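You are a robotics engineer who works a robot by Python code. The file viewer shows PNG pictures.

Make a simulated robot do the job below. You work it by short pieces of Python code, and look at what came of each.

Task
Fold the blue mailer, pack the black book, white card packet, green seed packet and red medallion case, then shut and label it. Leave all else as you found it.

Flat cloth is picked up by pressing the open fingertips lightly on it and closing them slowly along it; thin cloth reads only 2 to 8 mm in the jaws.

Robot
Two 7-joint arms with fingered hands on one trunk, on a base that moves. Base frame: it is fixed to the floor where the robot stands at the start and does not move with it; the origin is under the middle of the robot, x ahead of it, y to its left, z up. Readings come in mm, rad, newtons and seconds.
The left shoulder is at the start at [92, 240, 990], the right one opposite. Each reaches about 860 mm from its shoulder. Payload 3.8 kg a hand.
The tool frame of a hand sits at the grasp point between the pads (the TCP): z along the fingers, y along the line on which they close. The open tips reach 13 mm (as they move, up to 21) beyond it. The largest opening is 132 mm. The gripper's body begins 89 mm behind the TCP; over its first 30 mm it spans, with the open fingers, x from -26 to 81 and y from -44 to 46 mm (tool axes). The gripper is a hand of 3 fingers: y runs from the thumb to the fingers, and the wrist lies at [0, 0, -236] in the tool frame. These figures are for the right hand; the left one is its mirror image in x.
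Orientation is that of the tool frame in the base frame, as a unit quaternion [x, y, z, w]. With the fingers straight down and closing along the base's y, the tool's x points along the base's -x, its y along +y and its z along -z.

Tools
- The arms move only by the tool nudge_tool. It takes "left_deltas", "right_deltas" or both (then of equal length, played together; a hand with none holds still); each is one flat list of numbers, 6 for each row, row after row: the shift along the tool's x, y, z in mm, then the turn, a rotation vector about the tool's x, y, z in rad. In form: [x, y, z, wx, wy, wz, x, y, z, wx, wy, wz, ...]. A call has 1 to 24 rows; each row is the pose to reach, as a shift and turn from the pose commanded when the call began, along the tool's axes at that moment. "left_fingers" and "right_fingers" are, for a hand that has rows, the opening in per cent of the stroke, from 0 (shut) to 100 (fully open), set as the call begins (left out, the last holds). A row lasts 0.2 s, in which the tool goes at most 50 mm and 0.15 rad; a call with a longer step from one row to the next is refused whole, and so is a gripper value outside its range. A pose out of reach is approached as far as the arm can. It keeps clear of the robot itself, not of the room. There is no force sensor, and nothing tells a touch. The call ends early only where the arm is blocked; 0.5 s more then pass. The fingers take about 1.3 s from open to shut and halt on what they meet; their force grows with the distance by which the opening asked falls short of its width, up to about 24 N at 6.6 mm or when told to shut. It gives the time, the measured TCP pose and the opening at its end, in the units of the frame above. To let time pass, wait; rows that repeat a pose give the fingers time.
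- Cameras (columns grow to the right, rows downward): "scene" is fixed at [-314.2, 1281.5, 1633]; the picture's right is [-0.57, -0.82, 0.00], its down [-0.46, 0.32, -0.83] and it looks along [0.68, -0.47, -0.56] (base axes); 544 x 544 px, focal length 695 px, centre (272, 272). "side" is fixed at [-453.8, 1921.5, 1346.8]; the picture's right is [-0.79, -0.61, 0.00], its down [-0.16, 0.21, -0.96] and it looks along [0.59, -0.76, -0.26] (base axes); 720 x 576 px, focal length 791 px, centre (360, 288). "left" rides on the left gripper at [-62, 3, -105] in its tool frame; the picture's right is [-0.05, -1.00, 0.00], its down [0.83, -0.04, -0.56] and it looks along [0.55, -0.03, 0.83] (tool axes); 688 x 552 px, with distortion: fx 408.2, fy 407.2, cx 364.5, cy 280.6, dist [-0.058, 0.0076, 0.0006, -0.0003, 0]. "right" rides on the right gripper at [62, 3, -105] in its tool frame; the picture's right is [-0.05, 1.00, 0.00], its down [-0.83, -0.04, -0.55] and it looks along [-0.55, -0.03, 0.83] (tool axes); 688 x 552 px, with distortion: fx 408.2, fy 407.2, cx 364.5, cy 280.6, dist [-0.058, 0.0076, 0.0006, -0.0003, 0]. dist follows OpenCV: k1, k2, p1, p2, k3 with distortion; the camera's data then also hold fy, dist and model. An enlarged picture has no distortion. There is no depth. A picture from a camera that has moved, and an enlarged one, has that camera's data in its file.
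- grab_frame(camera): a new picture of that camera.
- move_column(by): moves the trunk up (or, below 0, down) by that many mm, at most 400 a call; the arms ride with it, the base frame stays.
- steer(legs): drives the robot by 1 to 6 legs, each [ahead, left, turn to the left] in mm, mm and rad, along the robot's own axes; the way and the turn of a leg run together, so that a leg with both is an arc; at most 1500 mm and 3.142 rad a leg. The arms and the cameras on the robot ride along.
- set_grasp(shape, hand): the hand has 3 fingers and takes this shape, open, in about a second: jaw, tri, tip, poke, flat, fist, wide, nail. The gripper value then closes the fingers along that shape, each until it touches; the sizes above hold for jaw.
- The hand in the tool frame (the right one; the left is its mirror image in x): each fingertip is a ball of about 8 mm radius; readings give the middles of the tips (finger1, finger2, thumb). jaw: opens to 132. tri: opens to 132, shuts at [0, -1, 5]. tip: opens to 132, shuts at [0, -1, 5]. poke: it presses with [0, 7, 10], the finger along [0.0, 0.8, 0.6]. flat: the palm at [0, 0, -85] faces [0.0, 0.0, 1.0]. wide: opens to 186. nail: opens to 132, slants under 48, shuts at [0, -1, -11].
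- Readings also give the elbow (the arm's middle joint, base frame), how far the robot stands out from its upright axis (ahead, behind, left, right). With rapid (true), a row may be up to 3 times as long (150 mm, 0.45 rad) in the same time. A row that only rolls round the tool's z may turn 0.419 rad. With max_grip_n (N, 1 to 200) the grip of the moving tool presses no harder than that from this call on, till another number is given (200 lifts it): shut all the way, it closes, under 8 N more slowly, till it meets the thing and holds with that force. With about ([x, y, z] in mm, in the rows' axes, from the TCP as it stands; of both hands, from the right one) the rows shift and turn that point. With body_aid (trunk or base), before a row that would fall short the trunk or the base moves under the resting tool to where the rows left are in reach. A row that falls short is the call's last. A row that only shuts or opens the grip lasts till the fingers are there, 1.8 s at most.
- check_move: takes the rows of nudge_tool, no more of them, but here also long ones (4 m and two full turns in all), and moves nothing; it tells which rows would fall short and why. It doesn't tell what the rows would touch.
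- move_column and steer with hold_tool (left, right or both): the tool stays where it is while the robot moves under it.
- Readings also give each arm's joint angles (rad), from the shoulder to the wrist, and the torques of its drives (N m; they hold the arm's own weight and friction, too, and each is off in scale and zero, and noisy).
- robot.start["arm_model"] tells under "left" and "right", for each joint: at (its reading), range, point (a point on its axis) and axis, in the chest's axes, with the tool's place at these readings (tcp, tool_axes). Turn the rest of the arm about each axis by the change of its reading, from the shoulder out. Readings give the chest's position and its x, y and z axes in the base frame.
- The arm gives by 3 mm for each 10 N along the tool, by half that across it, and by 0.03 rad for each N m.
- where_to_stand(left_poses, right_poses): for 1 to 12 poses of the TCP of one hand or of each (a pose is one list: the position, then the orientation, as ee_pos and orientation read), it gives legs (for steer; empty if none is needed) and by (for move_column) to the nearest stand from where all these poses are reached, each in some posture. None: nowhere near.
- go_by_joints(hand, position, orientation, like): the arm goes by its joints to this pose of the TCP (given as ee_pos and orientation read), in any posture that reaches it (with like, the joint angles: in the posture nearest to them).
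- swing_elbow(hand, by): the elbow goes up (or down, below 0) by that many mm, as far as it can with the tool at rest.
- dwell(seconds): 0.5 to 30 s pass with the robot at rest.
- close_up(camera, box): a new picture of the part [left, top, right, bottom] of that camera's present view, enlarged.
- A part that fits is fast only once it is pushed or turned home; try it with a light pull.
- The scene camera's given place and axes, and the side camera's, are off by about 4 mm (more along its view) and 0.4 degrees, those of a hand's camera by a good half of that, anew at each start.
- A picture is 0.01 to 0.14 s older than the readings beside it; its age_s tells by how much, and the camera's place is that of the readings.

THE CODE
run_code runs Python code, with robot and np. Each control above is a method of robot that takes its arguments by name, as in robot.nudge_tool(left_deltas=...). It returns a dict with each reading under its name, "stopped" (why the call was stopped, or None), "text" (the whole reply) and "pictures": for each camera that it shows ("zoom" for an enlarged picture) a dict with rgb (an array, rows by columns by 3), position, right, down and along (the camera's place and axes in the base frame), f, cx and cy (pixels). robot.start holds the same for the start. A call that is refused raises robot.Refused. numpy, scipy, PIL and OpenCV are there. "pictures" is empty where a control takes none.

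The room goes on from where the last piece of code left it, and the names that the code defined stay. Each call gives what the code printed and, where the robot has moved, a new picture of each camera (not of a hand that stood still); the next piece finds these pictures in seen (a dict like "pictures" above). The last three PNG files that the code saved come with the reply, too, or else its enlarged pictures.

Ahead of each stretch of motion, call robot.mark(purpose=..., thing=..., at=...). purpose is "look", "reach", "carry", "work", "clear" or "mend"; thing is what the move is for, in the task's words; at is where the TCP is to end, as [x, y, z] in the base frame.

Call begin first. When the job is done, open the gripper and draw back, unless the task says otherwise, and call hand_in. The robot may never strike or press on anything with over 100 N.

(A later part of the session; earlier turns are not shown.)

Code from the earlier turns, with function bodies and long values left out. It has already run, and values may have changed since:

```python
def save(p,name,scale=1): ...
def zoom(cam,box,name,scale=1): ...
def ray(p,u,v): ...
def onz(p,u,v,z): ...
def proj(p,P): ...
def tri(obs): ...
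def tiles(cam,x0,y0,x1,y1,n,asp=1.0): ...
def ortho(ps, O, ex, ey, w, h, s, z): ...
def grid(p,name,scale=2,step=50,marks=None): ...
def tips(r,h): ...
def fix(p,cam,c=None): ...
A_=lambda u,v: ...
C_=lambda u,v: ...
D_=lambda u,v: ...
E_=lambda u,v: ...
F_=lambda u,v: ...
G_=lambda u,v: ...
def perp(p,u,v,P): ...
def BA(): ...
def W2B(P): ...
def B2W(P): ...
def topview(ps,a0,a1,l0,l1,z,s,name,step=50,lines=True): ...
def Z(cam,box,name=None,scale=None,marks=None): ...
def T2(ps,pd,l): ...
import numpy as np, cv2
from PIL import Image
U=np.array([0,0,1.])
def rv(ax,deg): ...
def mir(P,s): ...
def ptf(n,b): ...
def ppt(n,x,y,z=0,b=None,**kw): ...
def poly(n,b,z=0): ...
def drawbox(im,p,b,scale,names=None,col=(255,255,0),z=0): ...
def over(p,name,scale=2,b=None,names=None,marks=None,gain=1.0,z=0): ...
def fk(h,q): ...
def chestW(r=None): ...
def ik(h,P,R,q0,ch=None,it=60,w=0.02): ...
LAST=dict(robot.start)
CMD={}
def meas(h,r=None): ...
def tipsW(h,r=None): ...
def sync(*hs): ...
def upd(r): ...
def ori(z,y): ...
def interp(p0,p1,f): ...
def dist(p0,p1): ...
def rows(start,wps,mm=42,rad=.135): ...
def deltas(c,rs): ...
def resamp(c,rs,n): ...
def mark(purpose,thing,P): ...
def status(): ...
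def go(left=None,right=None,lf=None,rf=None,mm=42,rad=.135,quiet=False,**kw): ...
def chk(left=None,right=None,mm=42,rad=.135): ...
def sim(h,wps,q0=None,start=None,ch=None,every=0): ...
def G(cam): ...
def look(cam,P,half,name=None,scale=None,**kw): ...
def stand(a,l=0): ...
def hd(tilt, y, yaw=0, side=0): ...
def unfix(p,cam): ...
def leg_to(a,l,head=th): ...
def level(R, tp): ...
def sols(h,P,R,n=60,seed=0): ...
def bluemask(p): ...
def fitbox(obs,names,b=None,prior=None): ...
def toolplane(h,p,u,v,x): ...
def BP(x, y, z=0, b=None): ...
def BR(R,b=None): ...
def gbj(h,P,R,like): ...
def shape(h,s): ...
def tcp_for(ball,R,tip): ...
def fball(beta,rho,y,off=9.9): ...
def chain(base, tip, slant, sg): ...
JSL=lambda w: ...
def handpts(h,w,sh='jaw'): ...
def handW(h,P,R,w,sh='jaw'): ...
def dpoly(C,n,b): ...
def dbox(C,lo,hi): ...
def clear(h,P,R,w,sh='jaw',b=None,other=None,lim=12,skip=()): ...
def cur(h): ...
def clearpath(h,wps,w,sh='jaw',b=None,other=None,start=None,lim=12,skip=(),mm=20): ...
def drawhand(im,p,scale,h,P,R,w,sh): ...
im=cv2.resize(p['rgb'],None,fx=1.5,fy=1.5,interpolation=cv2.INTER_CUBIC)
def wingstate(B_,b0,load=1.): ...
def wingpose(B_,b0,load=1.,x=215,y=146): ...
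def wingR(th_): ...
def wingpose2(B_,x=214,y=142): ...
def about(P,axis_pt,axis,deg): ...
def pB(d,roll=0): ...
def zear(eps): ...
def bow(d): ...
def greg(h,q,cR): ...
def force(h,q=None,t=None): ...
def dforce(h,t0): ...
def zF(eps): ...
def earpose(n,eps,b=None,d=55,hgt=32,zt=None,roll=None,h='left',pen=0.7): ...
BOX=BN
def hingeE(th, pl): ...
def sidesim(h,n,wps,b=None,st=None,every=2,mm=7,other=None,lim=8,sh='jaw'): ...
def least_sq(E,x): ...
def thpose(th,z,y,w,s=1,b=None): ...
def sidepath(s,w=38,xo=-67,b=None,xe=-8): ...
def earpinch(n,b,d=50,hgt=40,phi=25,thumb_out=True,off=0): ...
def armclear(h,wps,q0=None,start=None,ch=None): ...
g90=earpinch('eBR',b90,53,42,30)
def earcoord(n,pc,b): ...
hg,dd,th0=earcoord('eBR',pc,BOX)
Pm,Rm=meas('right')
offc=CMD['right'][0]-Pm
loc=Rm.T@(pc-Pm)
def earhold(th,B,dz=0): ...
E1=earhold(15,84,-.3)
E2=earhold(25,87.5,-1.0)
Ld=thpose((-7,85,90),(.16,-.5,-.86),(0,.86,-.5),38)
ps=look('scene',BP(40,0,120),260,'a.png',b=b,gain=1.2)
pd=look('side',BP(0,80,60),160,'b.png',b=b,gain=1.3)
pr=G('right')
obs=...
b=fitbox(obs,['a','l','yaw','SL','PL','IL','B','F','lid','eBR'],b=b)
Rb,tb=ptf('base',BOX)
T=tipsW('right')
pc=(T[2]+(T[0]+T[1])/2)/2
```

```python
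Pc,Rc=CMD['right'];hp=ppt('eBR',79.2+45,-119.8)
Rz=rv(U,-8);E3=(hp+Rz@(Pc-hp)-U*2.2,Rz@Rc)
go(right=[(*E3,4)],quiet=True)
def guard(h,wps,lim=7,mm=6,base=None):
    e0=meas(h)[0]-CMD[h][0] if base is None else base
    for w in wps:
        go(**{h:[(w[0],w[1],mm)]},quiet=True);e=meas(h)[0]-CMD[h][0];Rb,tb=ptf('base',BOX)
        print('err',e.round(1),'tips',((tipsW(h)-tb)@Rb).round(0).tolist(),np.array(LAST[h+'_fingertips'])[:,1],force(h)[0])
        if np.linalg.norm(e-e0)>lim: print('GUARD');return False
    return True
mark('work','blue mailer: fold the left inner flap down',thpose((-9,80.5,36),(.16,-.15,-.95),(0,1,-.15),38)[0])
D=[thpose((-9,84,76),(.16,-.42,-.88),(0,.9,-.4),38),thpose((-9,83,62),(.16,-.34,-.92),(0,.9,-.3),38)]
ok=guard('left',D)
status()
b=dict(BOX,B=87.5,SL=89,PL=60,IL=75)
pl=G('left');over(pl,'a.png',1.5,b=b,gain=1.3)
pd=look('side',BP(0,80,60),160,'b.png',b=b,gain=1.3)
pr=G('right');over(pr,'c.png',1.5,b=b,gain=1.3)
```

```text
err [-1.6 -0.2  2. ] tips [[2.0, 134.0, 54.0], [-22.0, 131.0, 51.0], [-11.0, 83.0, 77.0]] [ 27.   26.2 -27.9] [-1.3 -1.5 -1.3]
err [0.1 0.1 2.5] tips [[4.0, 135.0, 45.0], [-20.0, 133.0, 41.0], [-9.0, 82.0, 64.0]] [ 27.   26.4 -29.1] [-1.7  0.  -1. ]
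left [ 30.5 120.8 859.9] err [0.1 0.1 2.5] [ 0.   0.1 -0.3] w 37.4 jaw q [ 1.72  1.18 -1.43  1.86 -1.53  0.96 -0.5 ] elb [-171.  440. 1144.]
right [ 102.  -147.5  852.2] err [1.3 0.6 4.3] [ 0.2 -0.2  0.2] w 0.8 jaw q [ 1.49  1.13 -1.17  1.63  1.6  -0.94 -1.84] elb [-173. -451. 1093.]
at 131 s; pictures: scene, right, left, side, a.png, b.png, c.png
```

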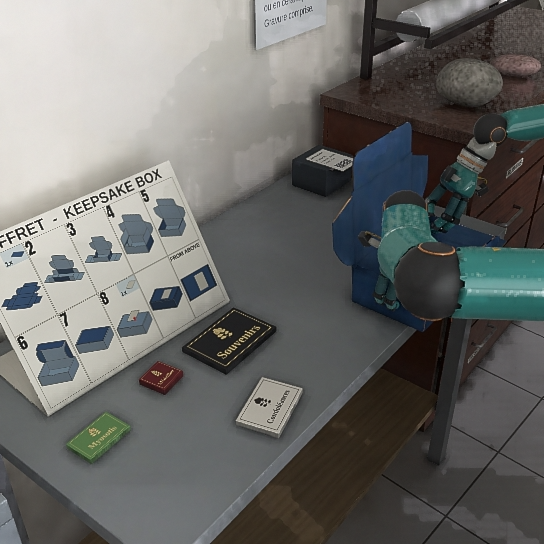

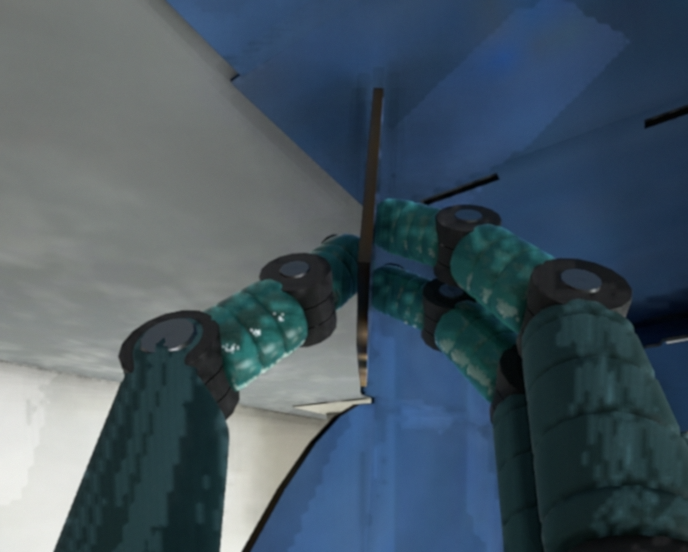

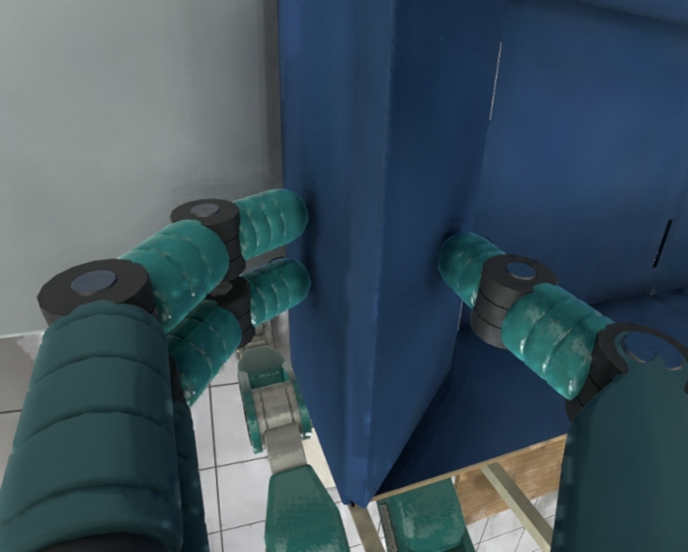

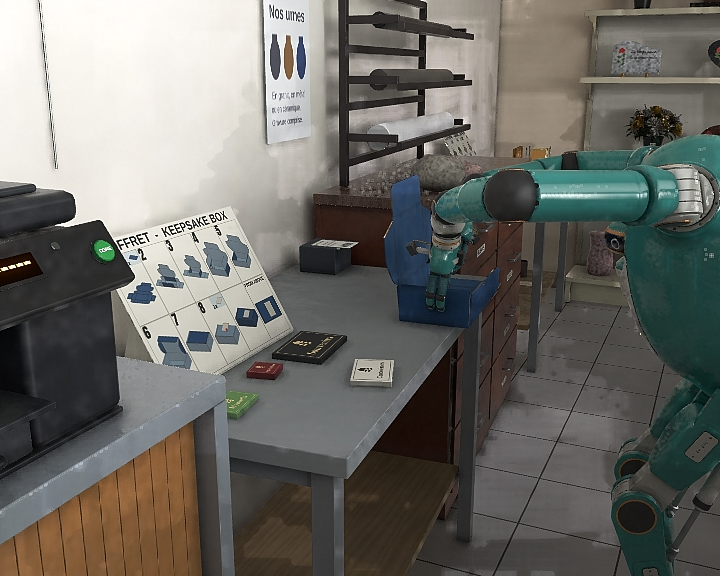

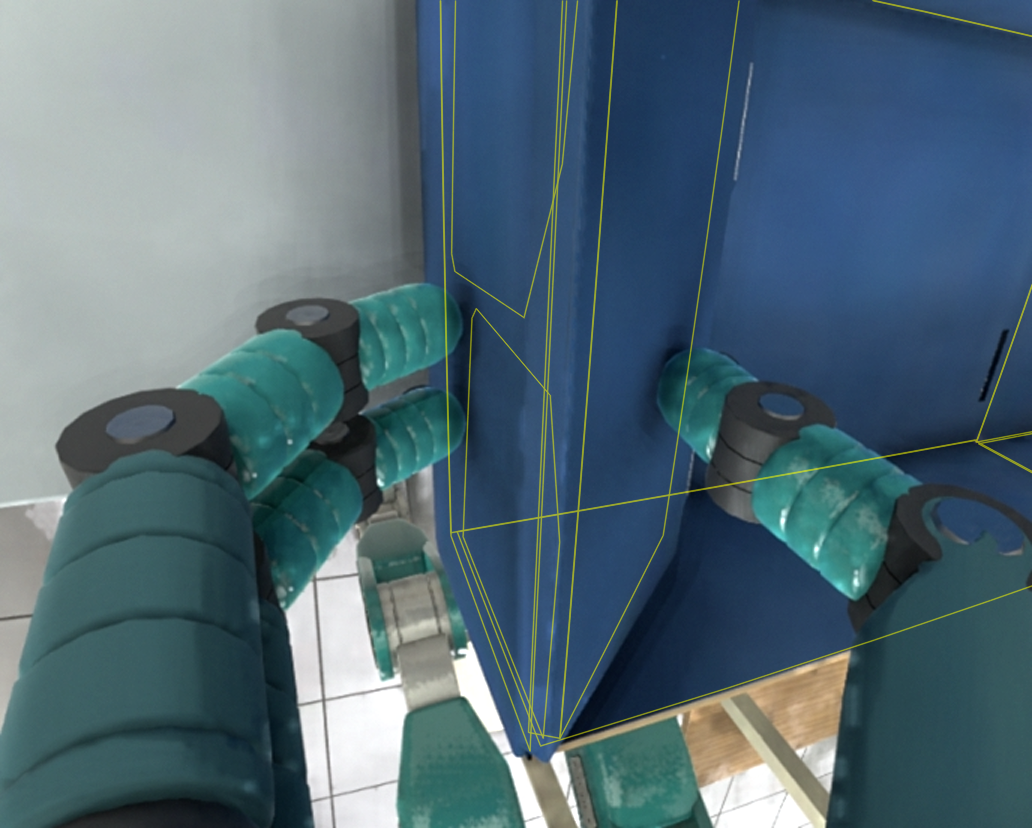

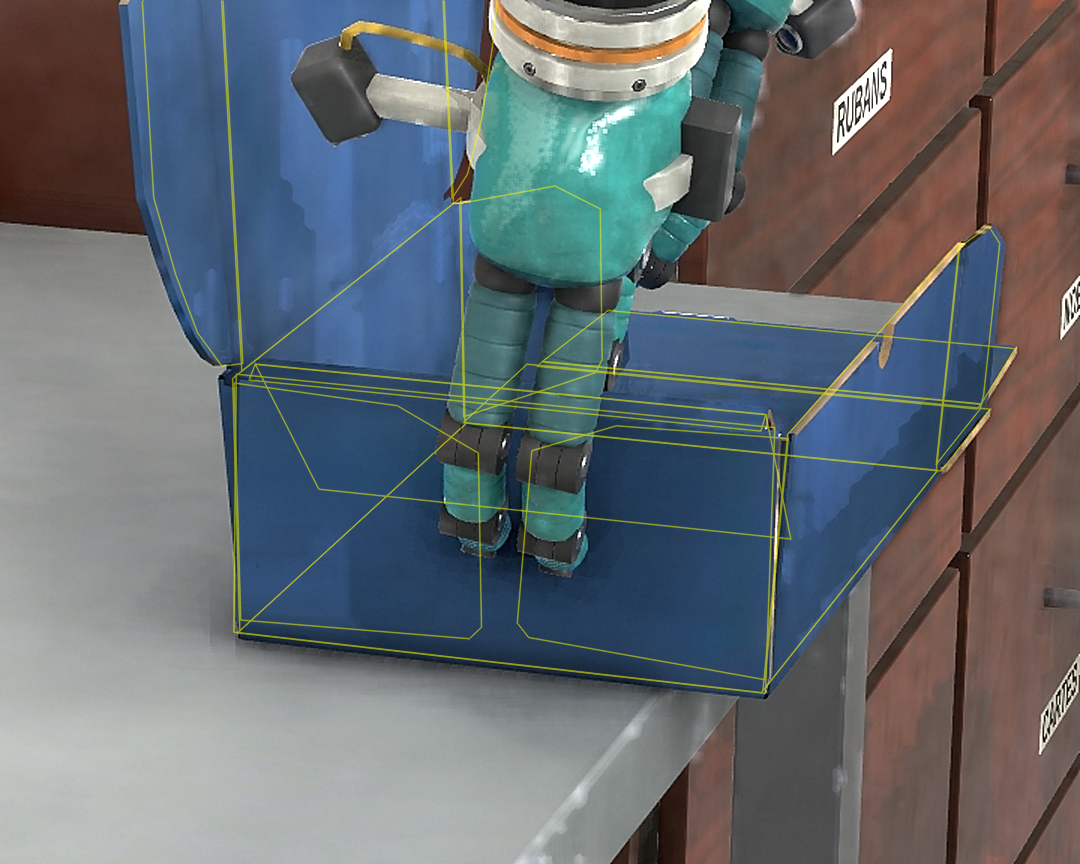

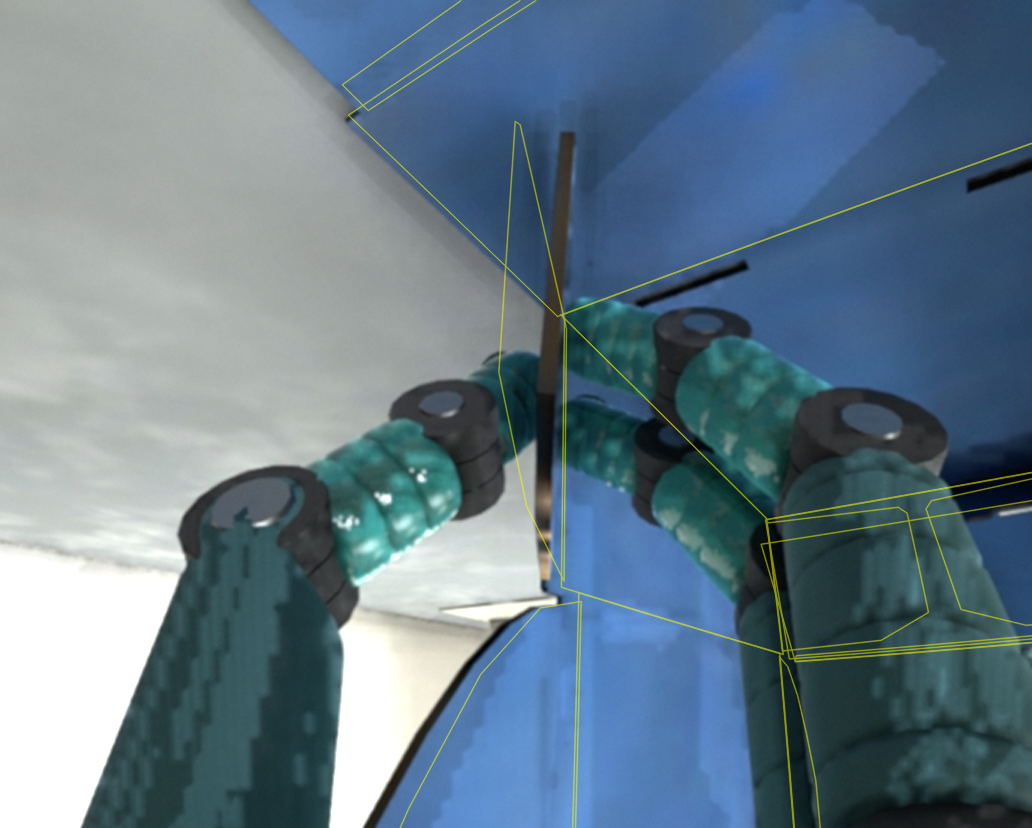

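```python
ok=guard('left',[thpose((-9,81,40),(.16,-.15,-.95),(0,1,-.15),38)],mm=8)
if ok:
    X=thpose((-9,92,37),(.16,-.06,-.95),(0,1,-.06),25)
    go(left=[(*X[:2],4)],lf=19)
    Rb,tb=ptf('base',BOX);print(((tipsW('left')-tb)@Rb).round(1),LAST['left_fingertips'],force('left'))
b=dict(BOX,B=85,SL=89,PL=70,IL=90,eBR=31)
pl=G('left');over(pl,'a.png',1.5,b=b,gain=1.3)
pd=look('side',BP(0,80,60),160,'b.png',b=False,gain=1.3)
```

```text
err [-0.9 -0.3  1.6] tips [[3.0, 135.0, 33.0], [-21.0, 134.0, 29.0], [-10.0, 80.0, 41.0]] [ 27.   26.5 -28.3] [ 0.5 -0.9 -1.2]
left [ 28.2 123.5 841.6] err [-2.1 -0.2  0.7] [ 0.   0.1 -0.2] w 33.7 jaw q [ 1.83  1.02 -1.53  1.84 -1.69  1.19 -0.32] elb [-144.  398. 1149.]
right [ 101.9 -147.2  852.1] err [1.2 0.8 4.2] [ 0.2 -0.2  0.2] w 0.9 jaw q [ 1.49  1.13 -1.17  1.63  1.6  -0.94 -1.84] elb [-173. -451. 1093.]
[[  0.9 132.7  35.8]
 [-22.9 133.2  31.7]
 [-11.7  87.9  38.3]] [[-12.1, 19.8, 4.2], [12.0, 20.5, 4.3], [0.2, -25.1, 2.5]] (array([-1.7, -0.4,  1. ]), array([ 0.15, -0.21, -0.  ]))
at 134 s; pictures: scene, left, side, a.png, b.png
```

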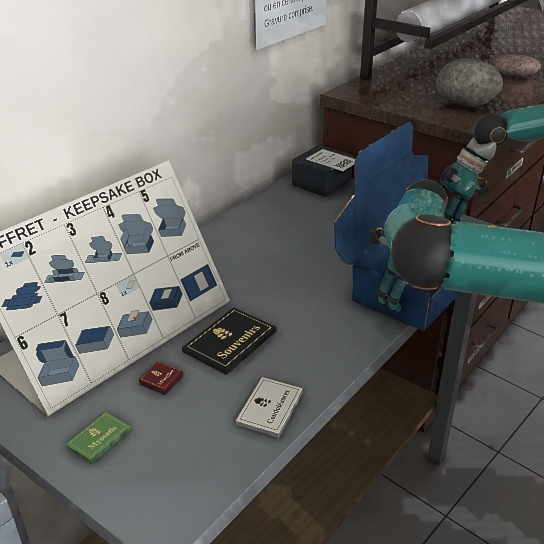

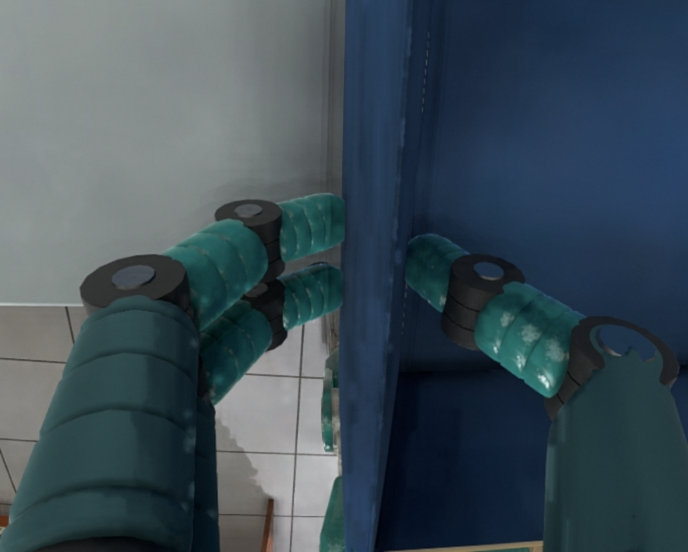

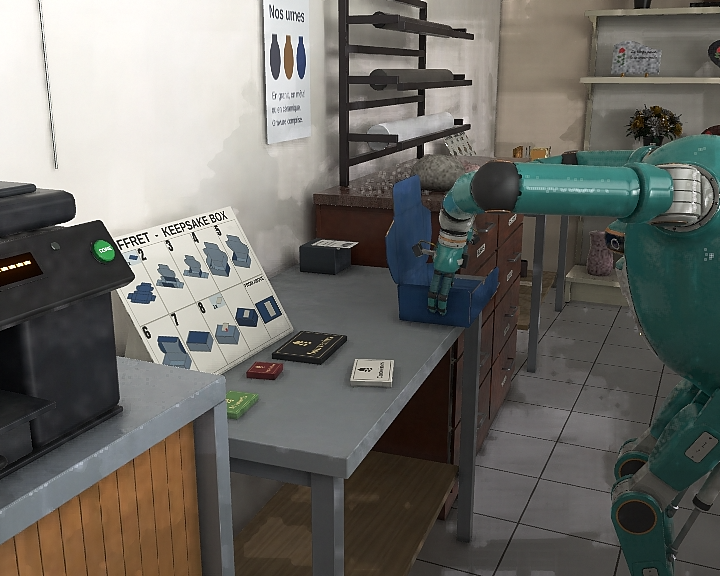

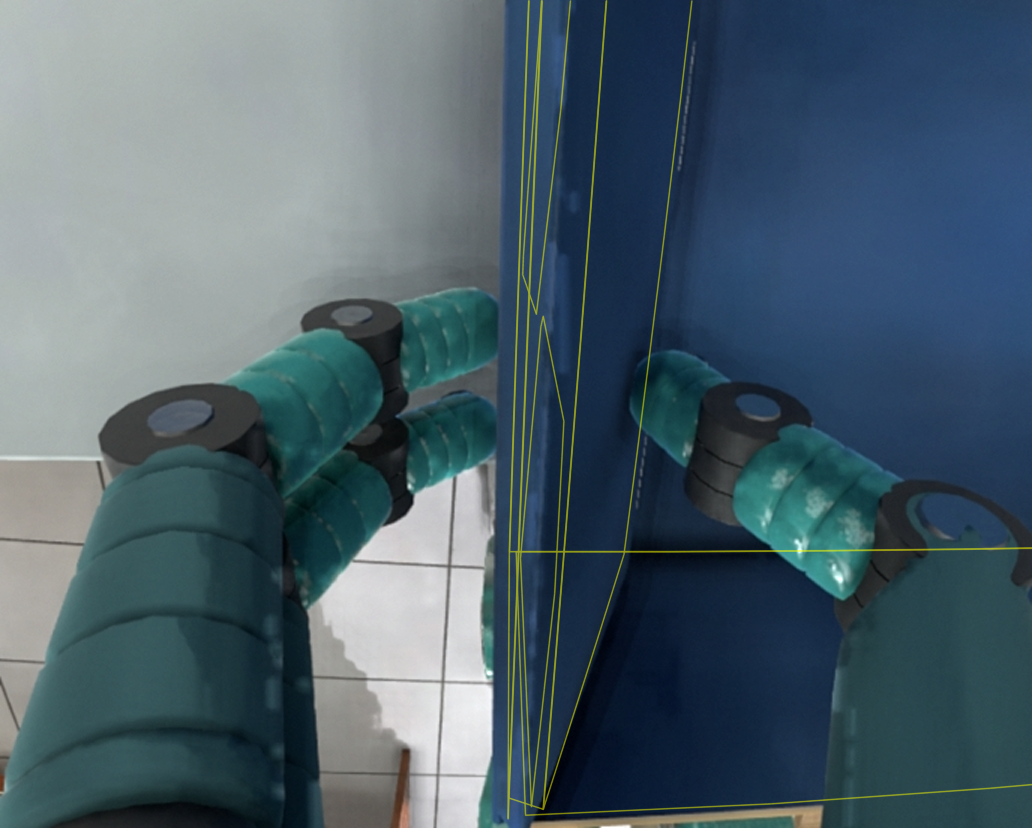

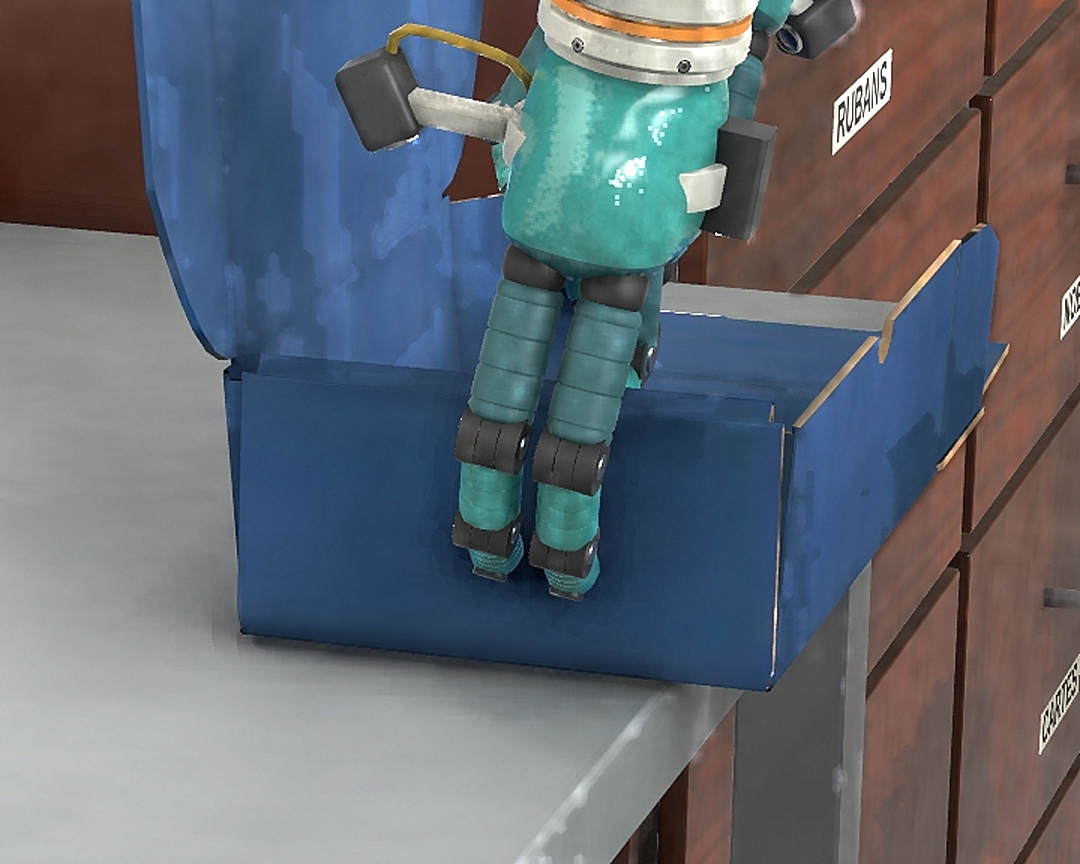

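```python
X=thpose((-9,106.5,34.5),(.16,0,-.95),(0,1,0),9)
go(left=[(*X[:2],4)],lf=0)
Rb,tb=ptf('base',BOX);print(((tipsW('left')-tb)@Rb).round(1),LAST['left_fingertips'],force('left'))
pl=G('left');over(pl,'a.png',1.5,b=False,gain=1.5)
pd=look('side',BP(0,110,50),110,'b.png',b=False,gain=1.5)
pr=look('right',BP(0,116,30),120,'c.png',b=False,gain=2)
```

```text
left [ 28.2 131.5 839.2] err [-2.1  1.5 -0.5] [-0.2  0.4 -0.1] w 15.6 jaw q [ 1.84  1.   -1.55  1.83 -1.7   1.24 -0.31] elb [-139.  392. 1154.]
right [ 102.2 -148.   851.9] err [1.4 0.  4. ] [ 0.1 -0.3 -0.1] w 0.9 jaw q [ 1.49  1.13 -1.17  1.63  1.6  -0.94 -1.84] elb [-177. -452. 1094.]
[[ -0.2 129.6  35.6]
 [-23.1 130.1  32.4]
 [-11.2 106.8  34.3]] [[-11.3, 8.6, 3.0], [11.8, 9.0, 2.5], [-0.3, -14.3, 2.6]] (array([-1.9, -3. ,  1.5]), array([ 0.26, -0.41,  0.01]))
at 135 s; pictures: scene, left, side, a.png, b.png, c.png
```

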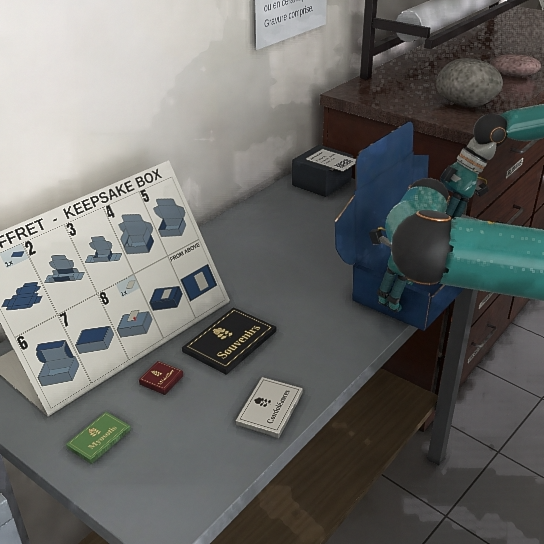

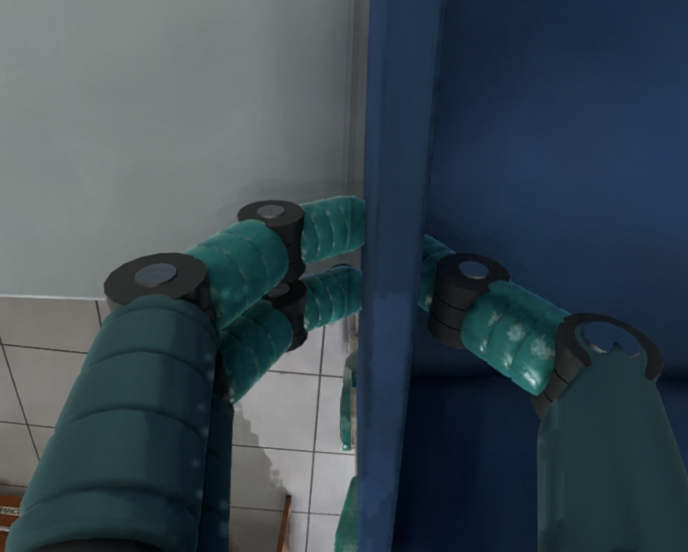

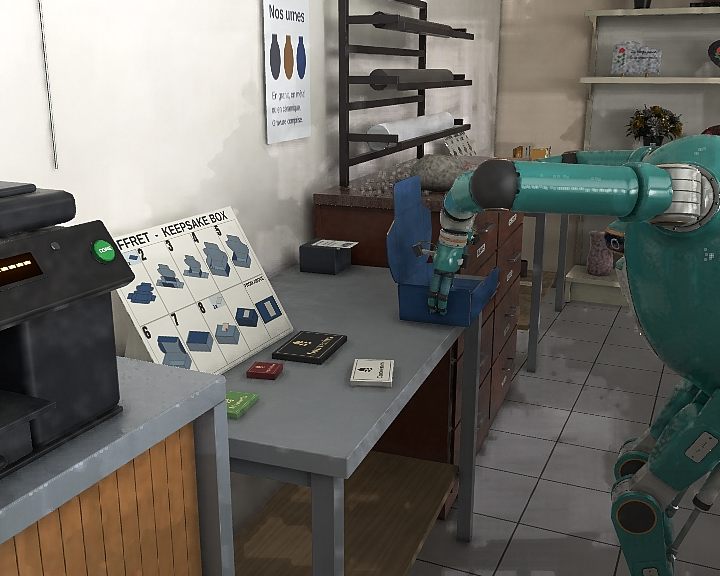

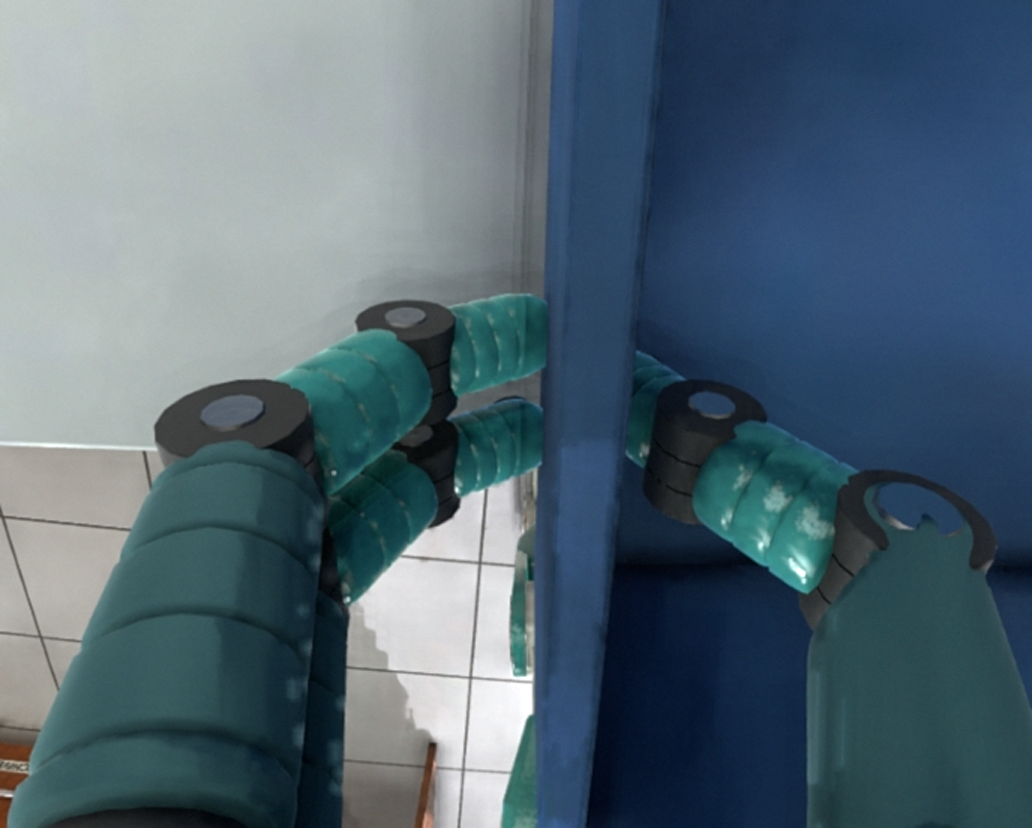

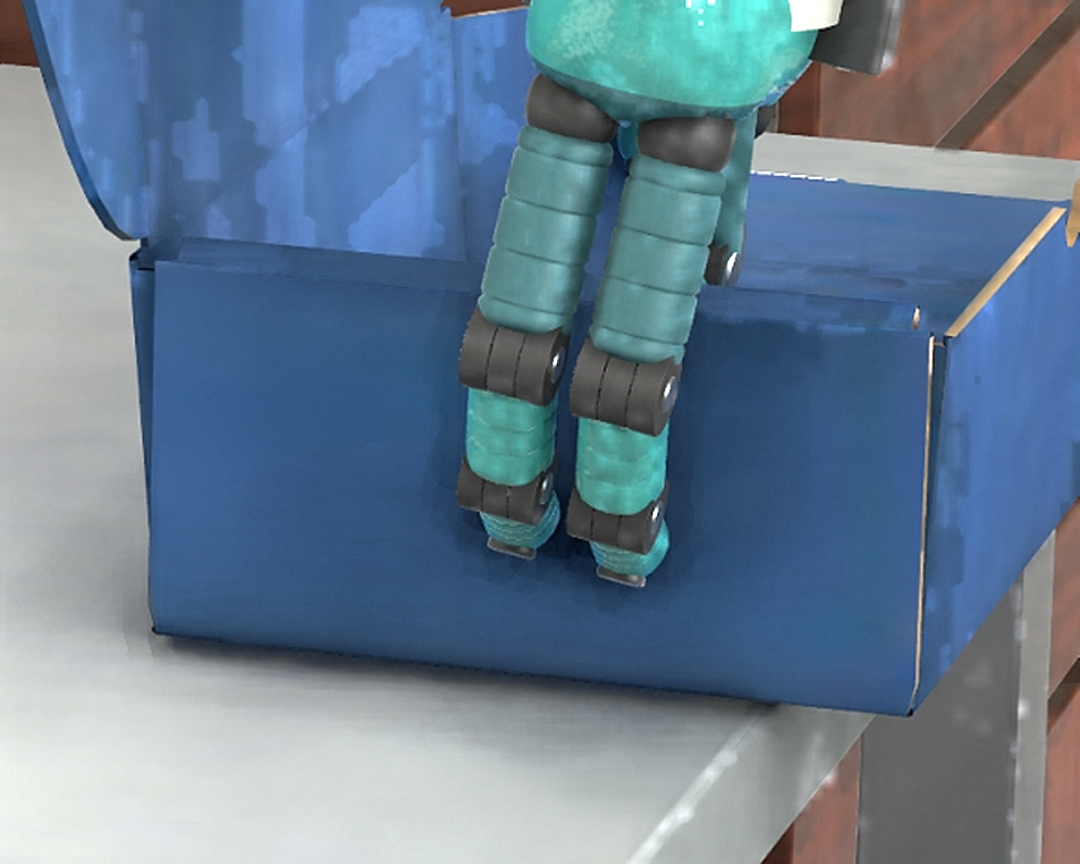

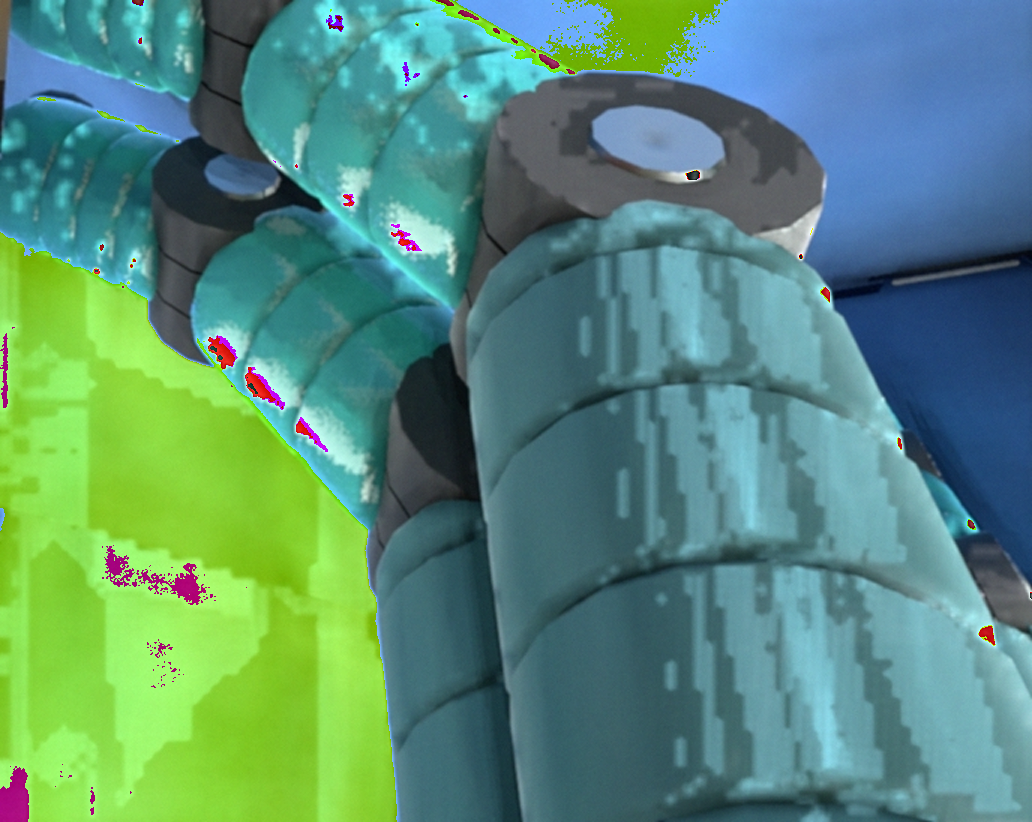

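```python
pr=look('right',BP(-42,116,5),32,'c.png',b=False,gain=2.2)
obs=[(pd,1.5,153,632,'SL',(80.4,123,-1.4)),(pd,1.5,911,715,'SL',(-80.4,123,-1.4)),(pd,1.5,931,335,'SL',(-80.4,202.8,-1.4)),(pd,1.5,156,262,'SL',(80.4,202.8,-1.4)),(pd,1.5,130,257,'B',(156.7,121,-1.4)),(pd,1.5,947,336,'F',(-156.6,121,0))]
ps=look('scene',BP(60,110,30),70,'a.png',b=False,gain=1.5)
p2=look('side',BP(-70,120,72),30,'b.png',b=False,gain=1.6)
```

```text
at 135 s; pictures: c.png, a.png, b.png
```

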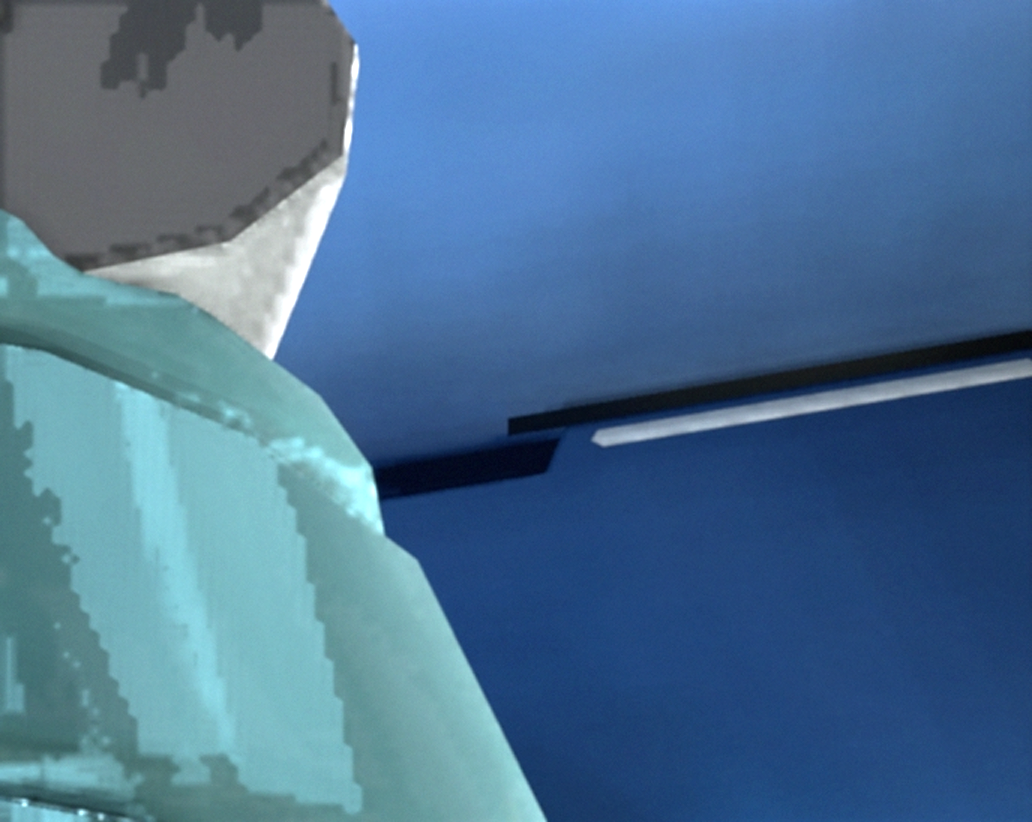

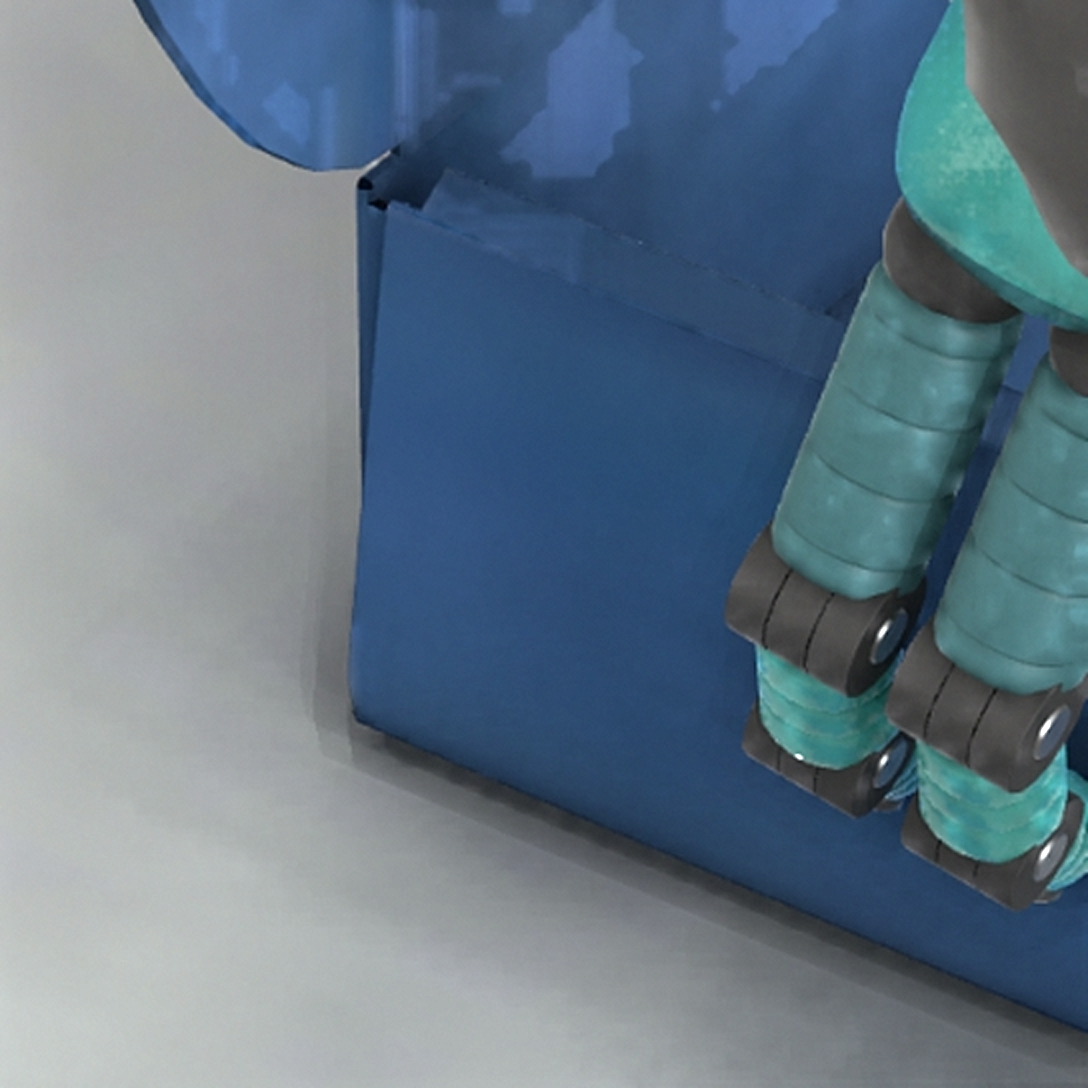

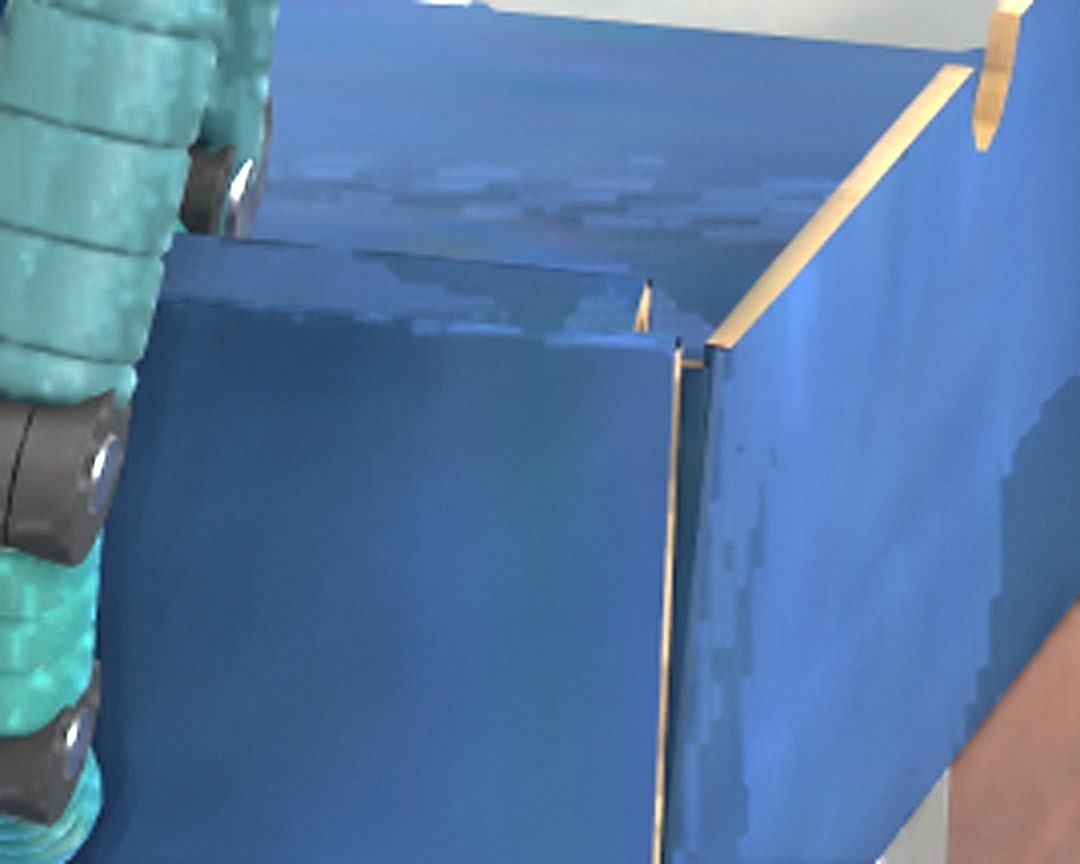

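```python
Pc,Rc=CMD['left']
mark('work','blue mailer: press the left tabs into their slots',Pc-U*11)
ok=guard('left',[(Pc-U*6,Rc),(Pc-U*11,Rc)],mm=3,lim=9)
status()
pr=look('right',BP(-42,116,5),32,'c.png',b=False,gain=2.2)
ps=look('scene',BP(60,110,30),70,'a.png',b=False,gain=1.5)
p2=look('side',BP(0,110,50),110,'b.png',b=False,gain=1.5)
```

```text
err [-1.5  1.   4.4] tips [[1.0, 128.0, 34.0], [-22.0, 129.0, 31.0], [-12.0, 108.0, 34.0]] [  7.6   8.1 -12.3] [ 1.8 -3.9 -5.5]
err [-1.7  1.3  7.2] tips [[1.0, 129.0, 32.0], [-22.0, 129.0, 29.0], [-11.0, 109.0, 31.0]] [  7.6   8.1 -11.8] [  3.8  -6.6 -12.9]
left [ 28.6 131.3 835.9] err [-1.7  1.3  7.2] [-0.2  0.1 -0. ] w 13.2 jaw q [ 1.83  1.   -1.55  1.82 -1.71  1.23 -0.31] elb [-137.  390. 1152.]
right [ 100.9 -148.7  851.2] err [ 0.2 -0.7  3.3] [ 0.  -0.2 -0.1] w 0.5 jaw q [ 1.49  1.13 -1.17  1.63  1.6  -0.94 -1.84] elb [-177. -451. 1092.]
at 136 s; pictures: scene, left, side, c.png, a.png, b.png
```

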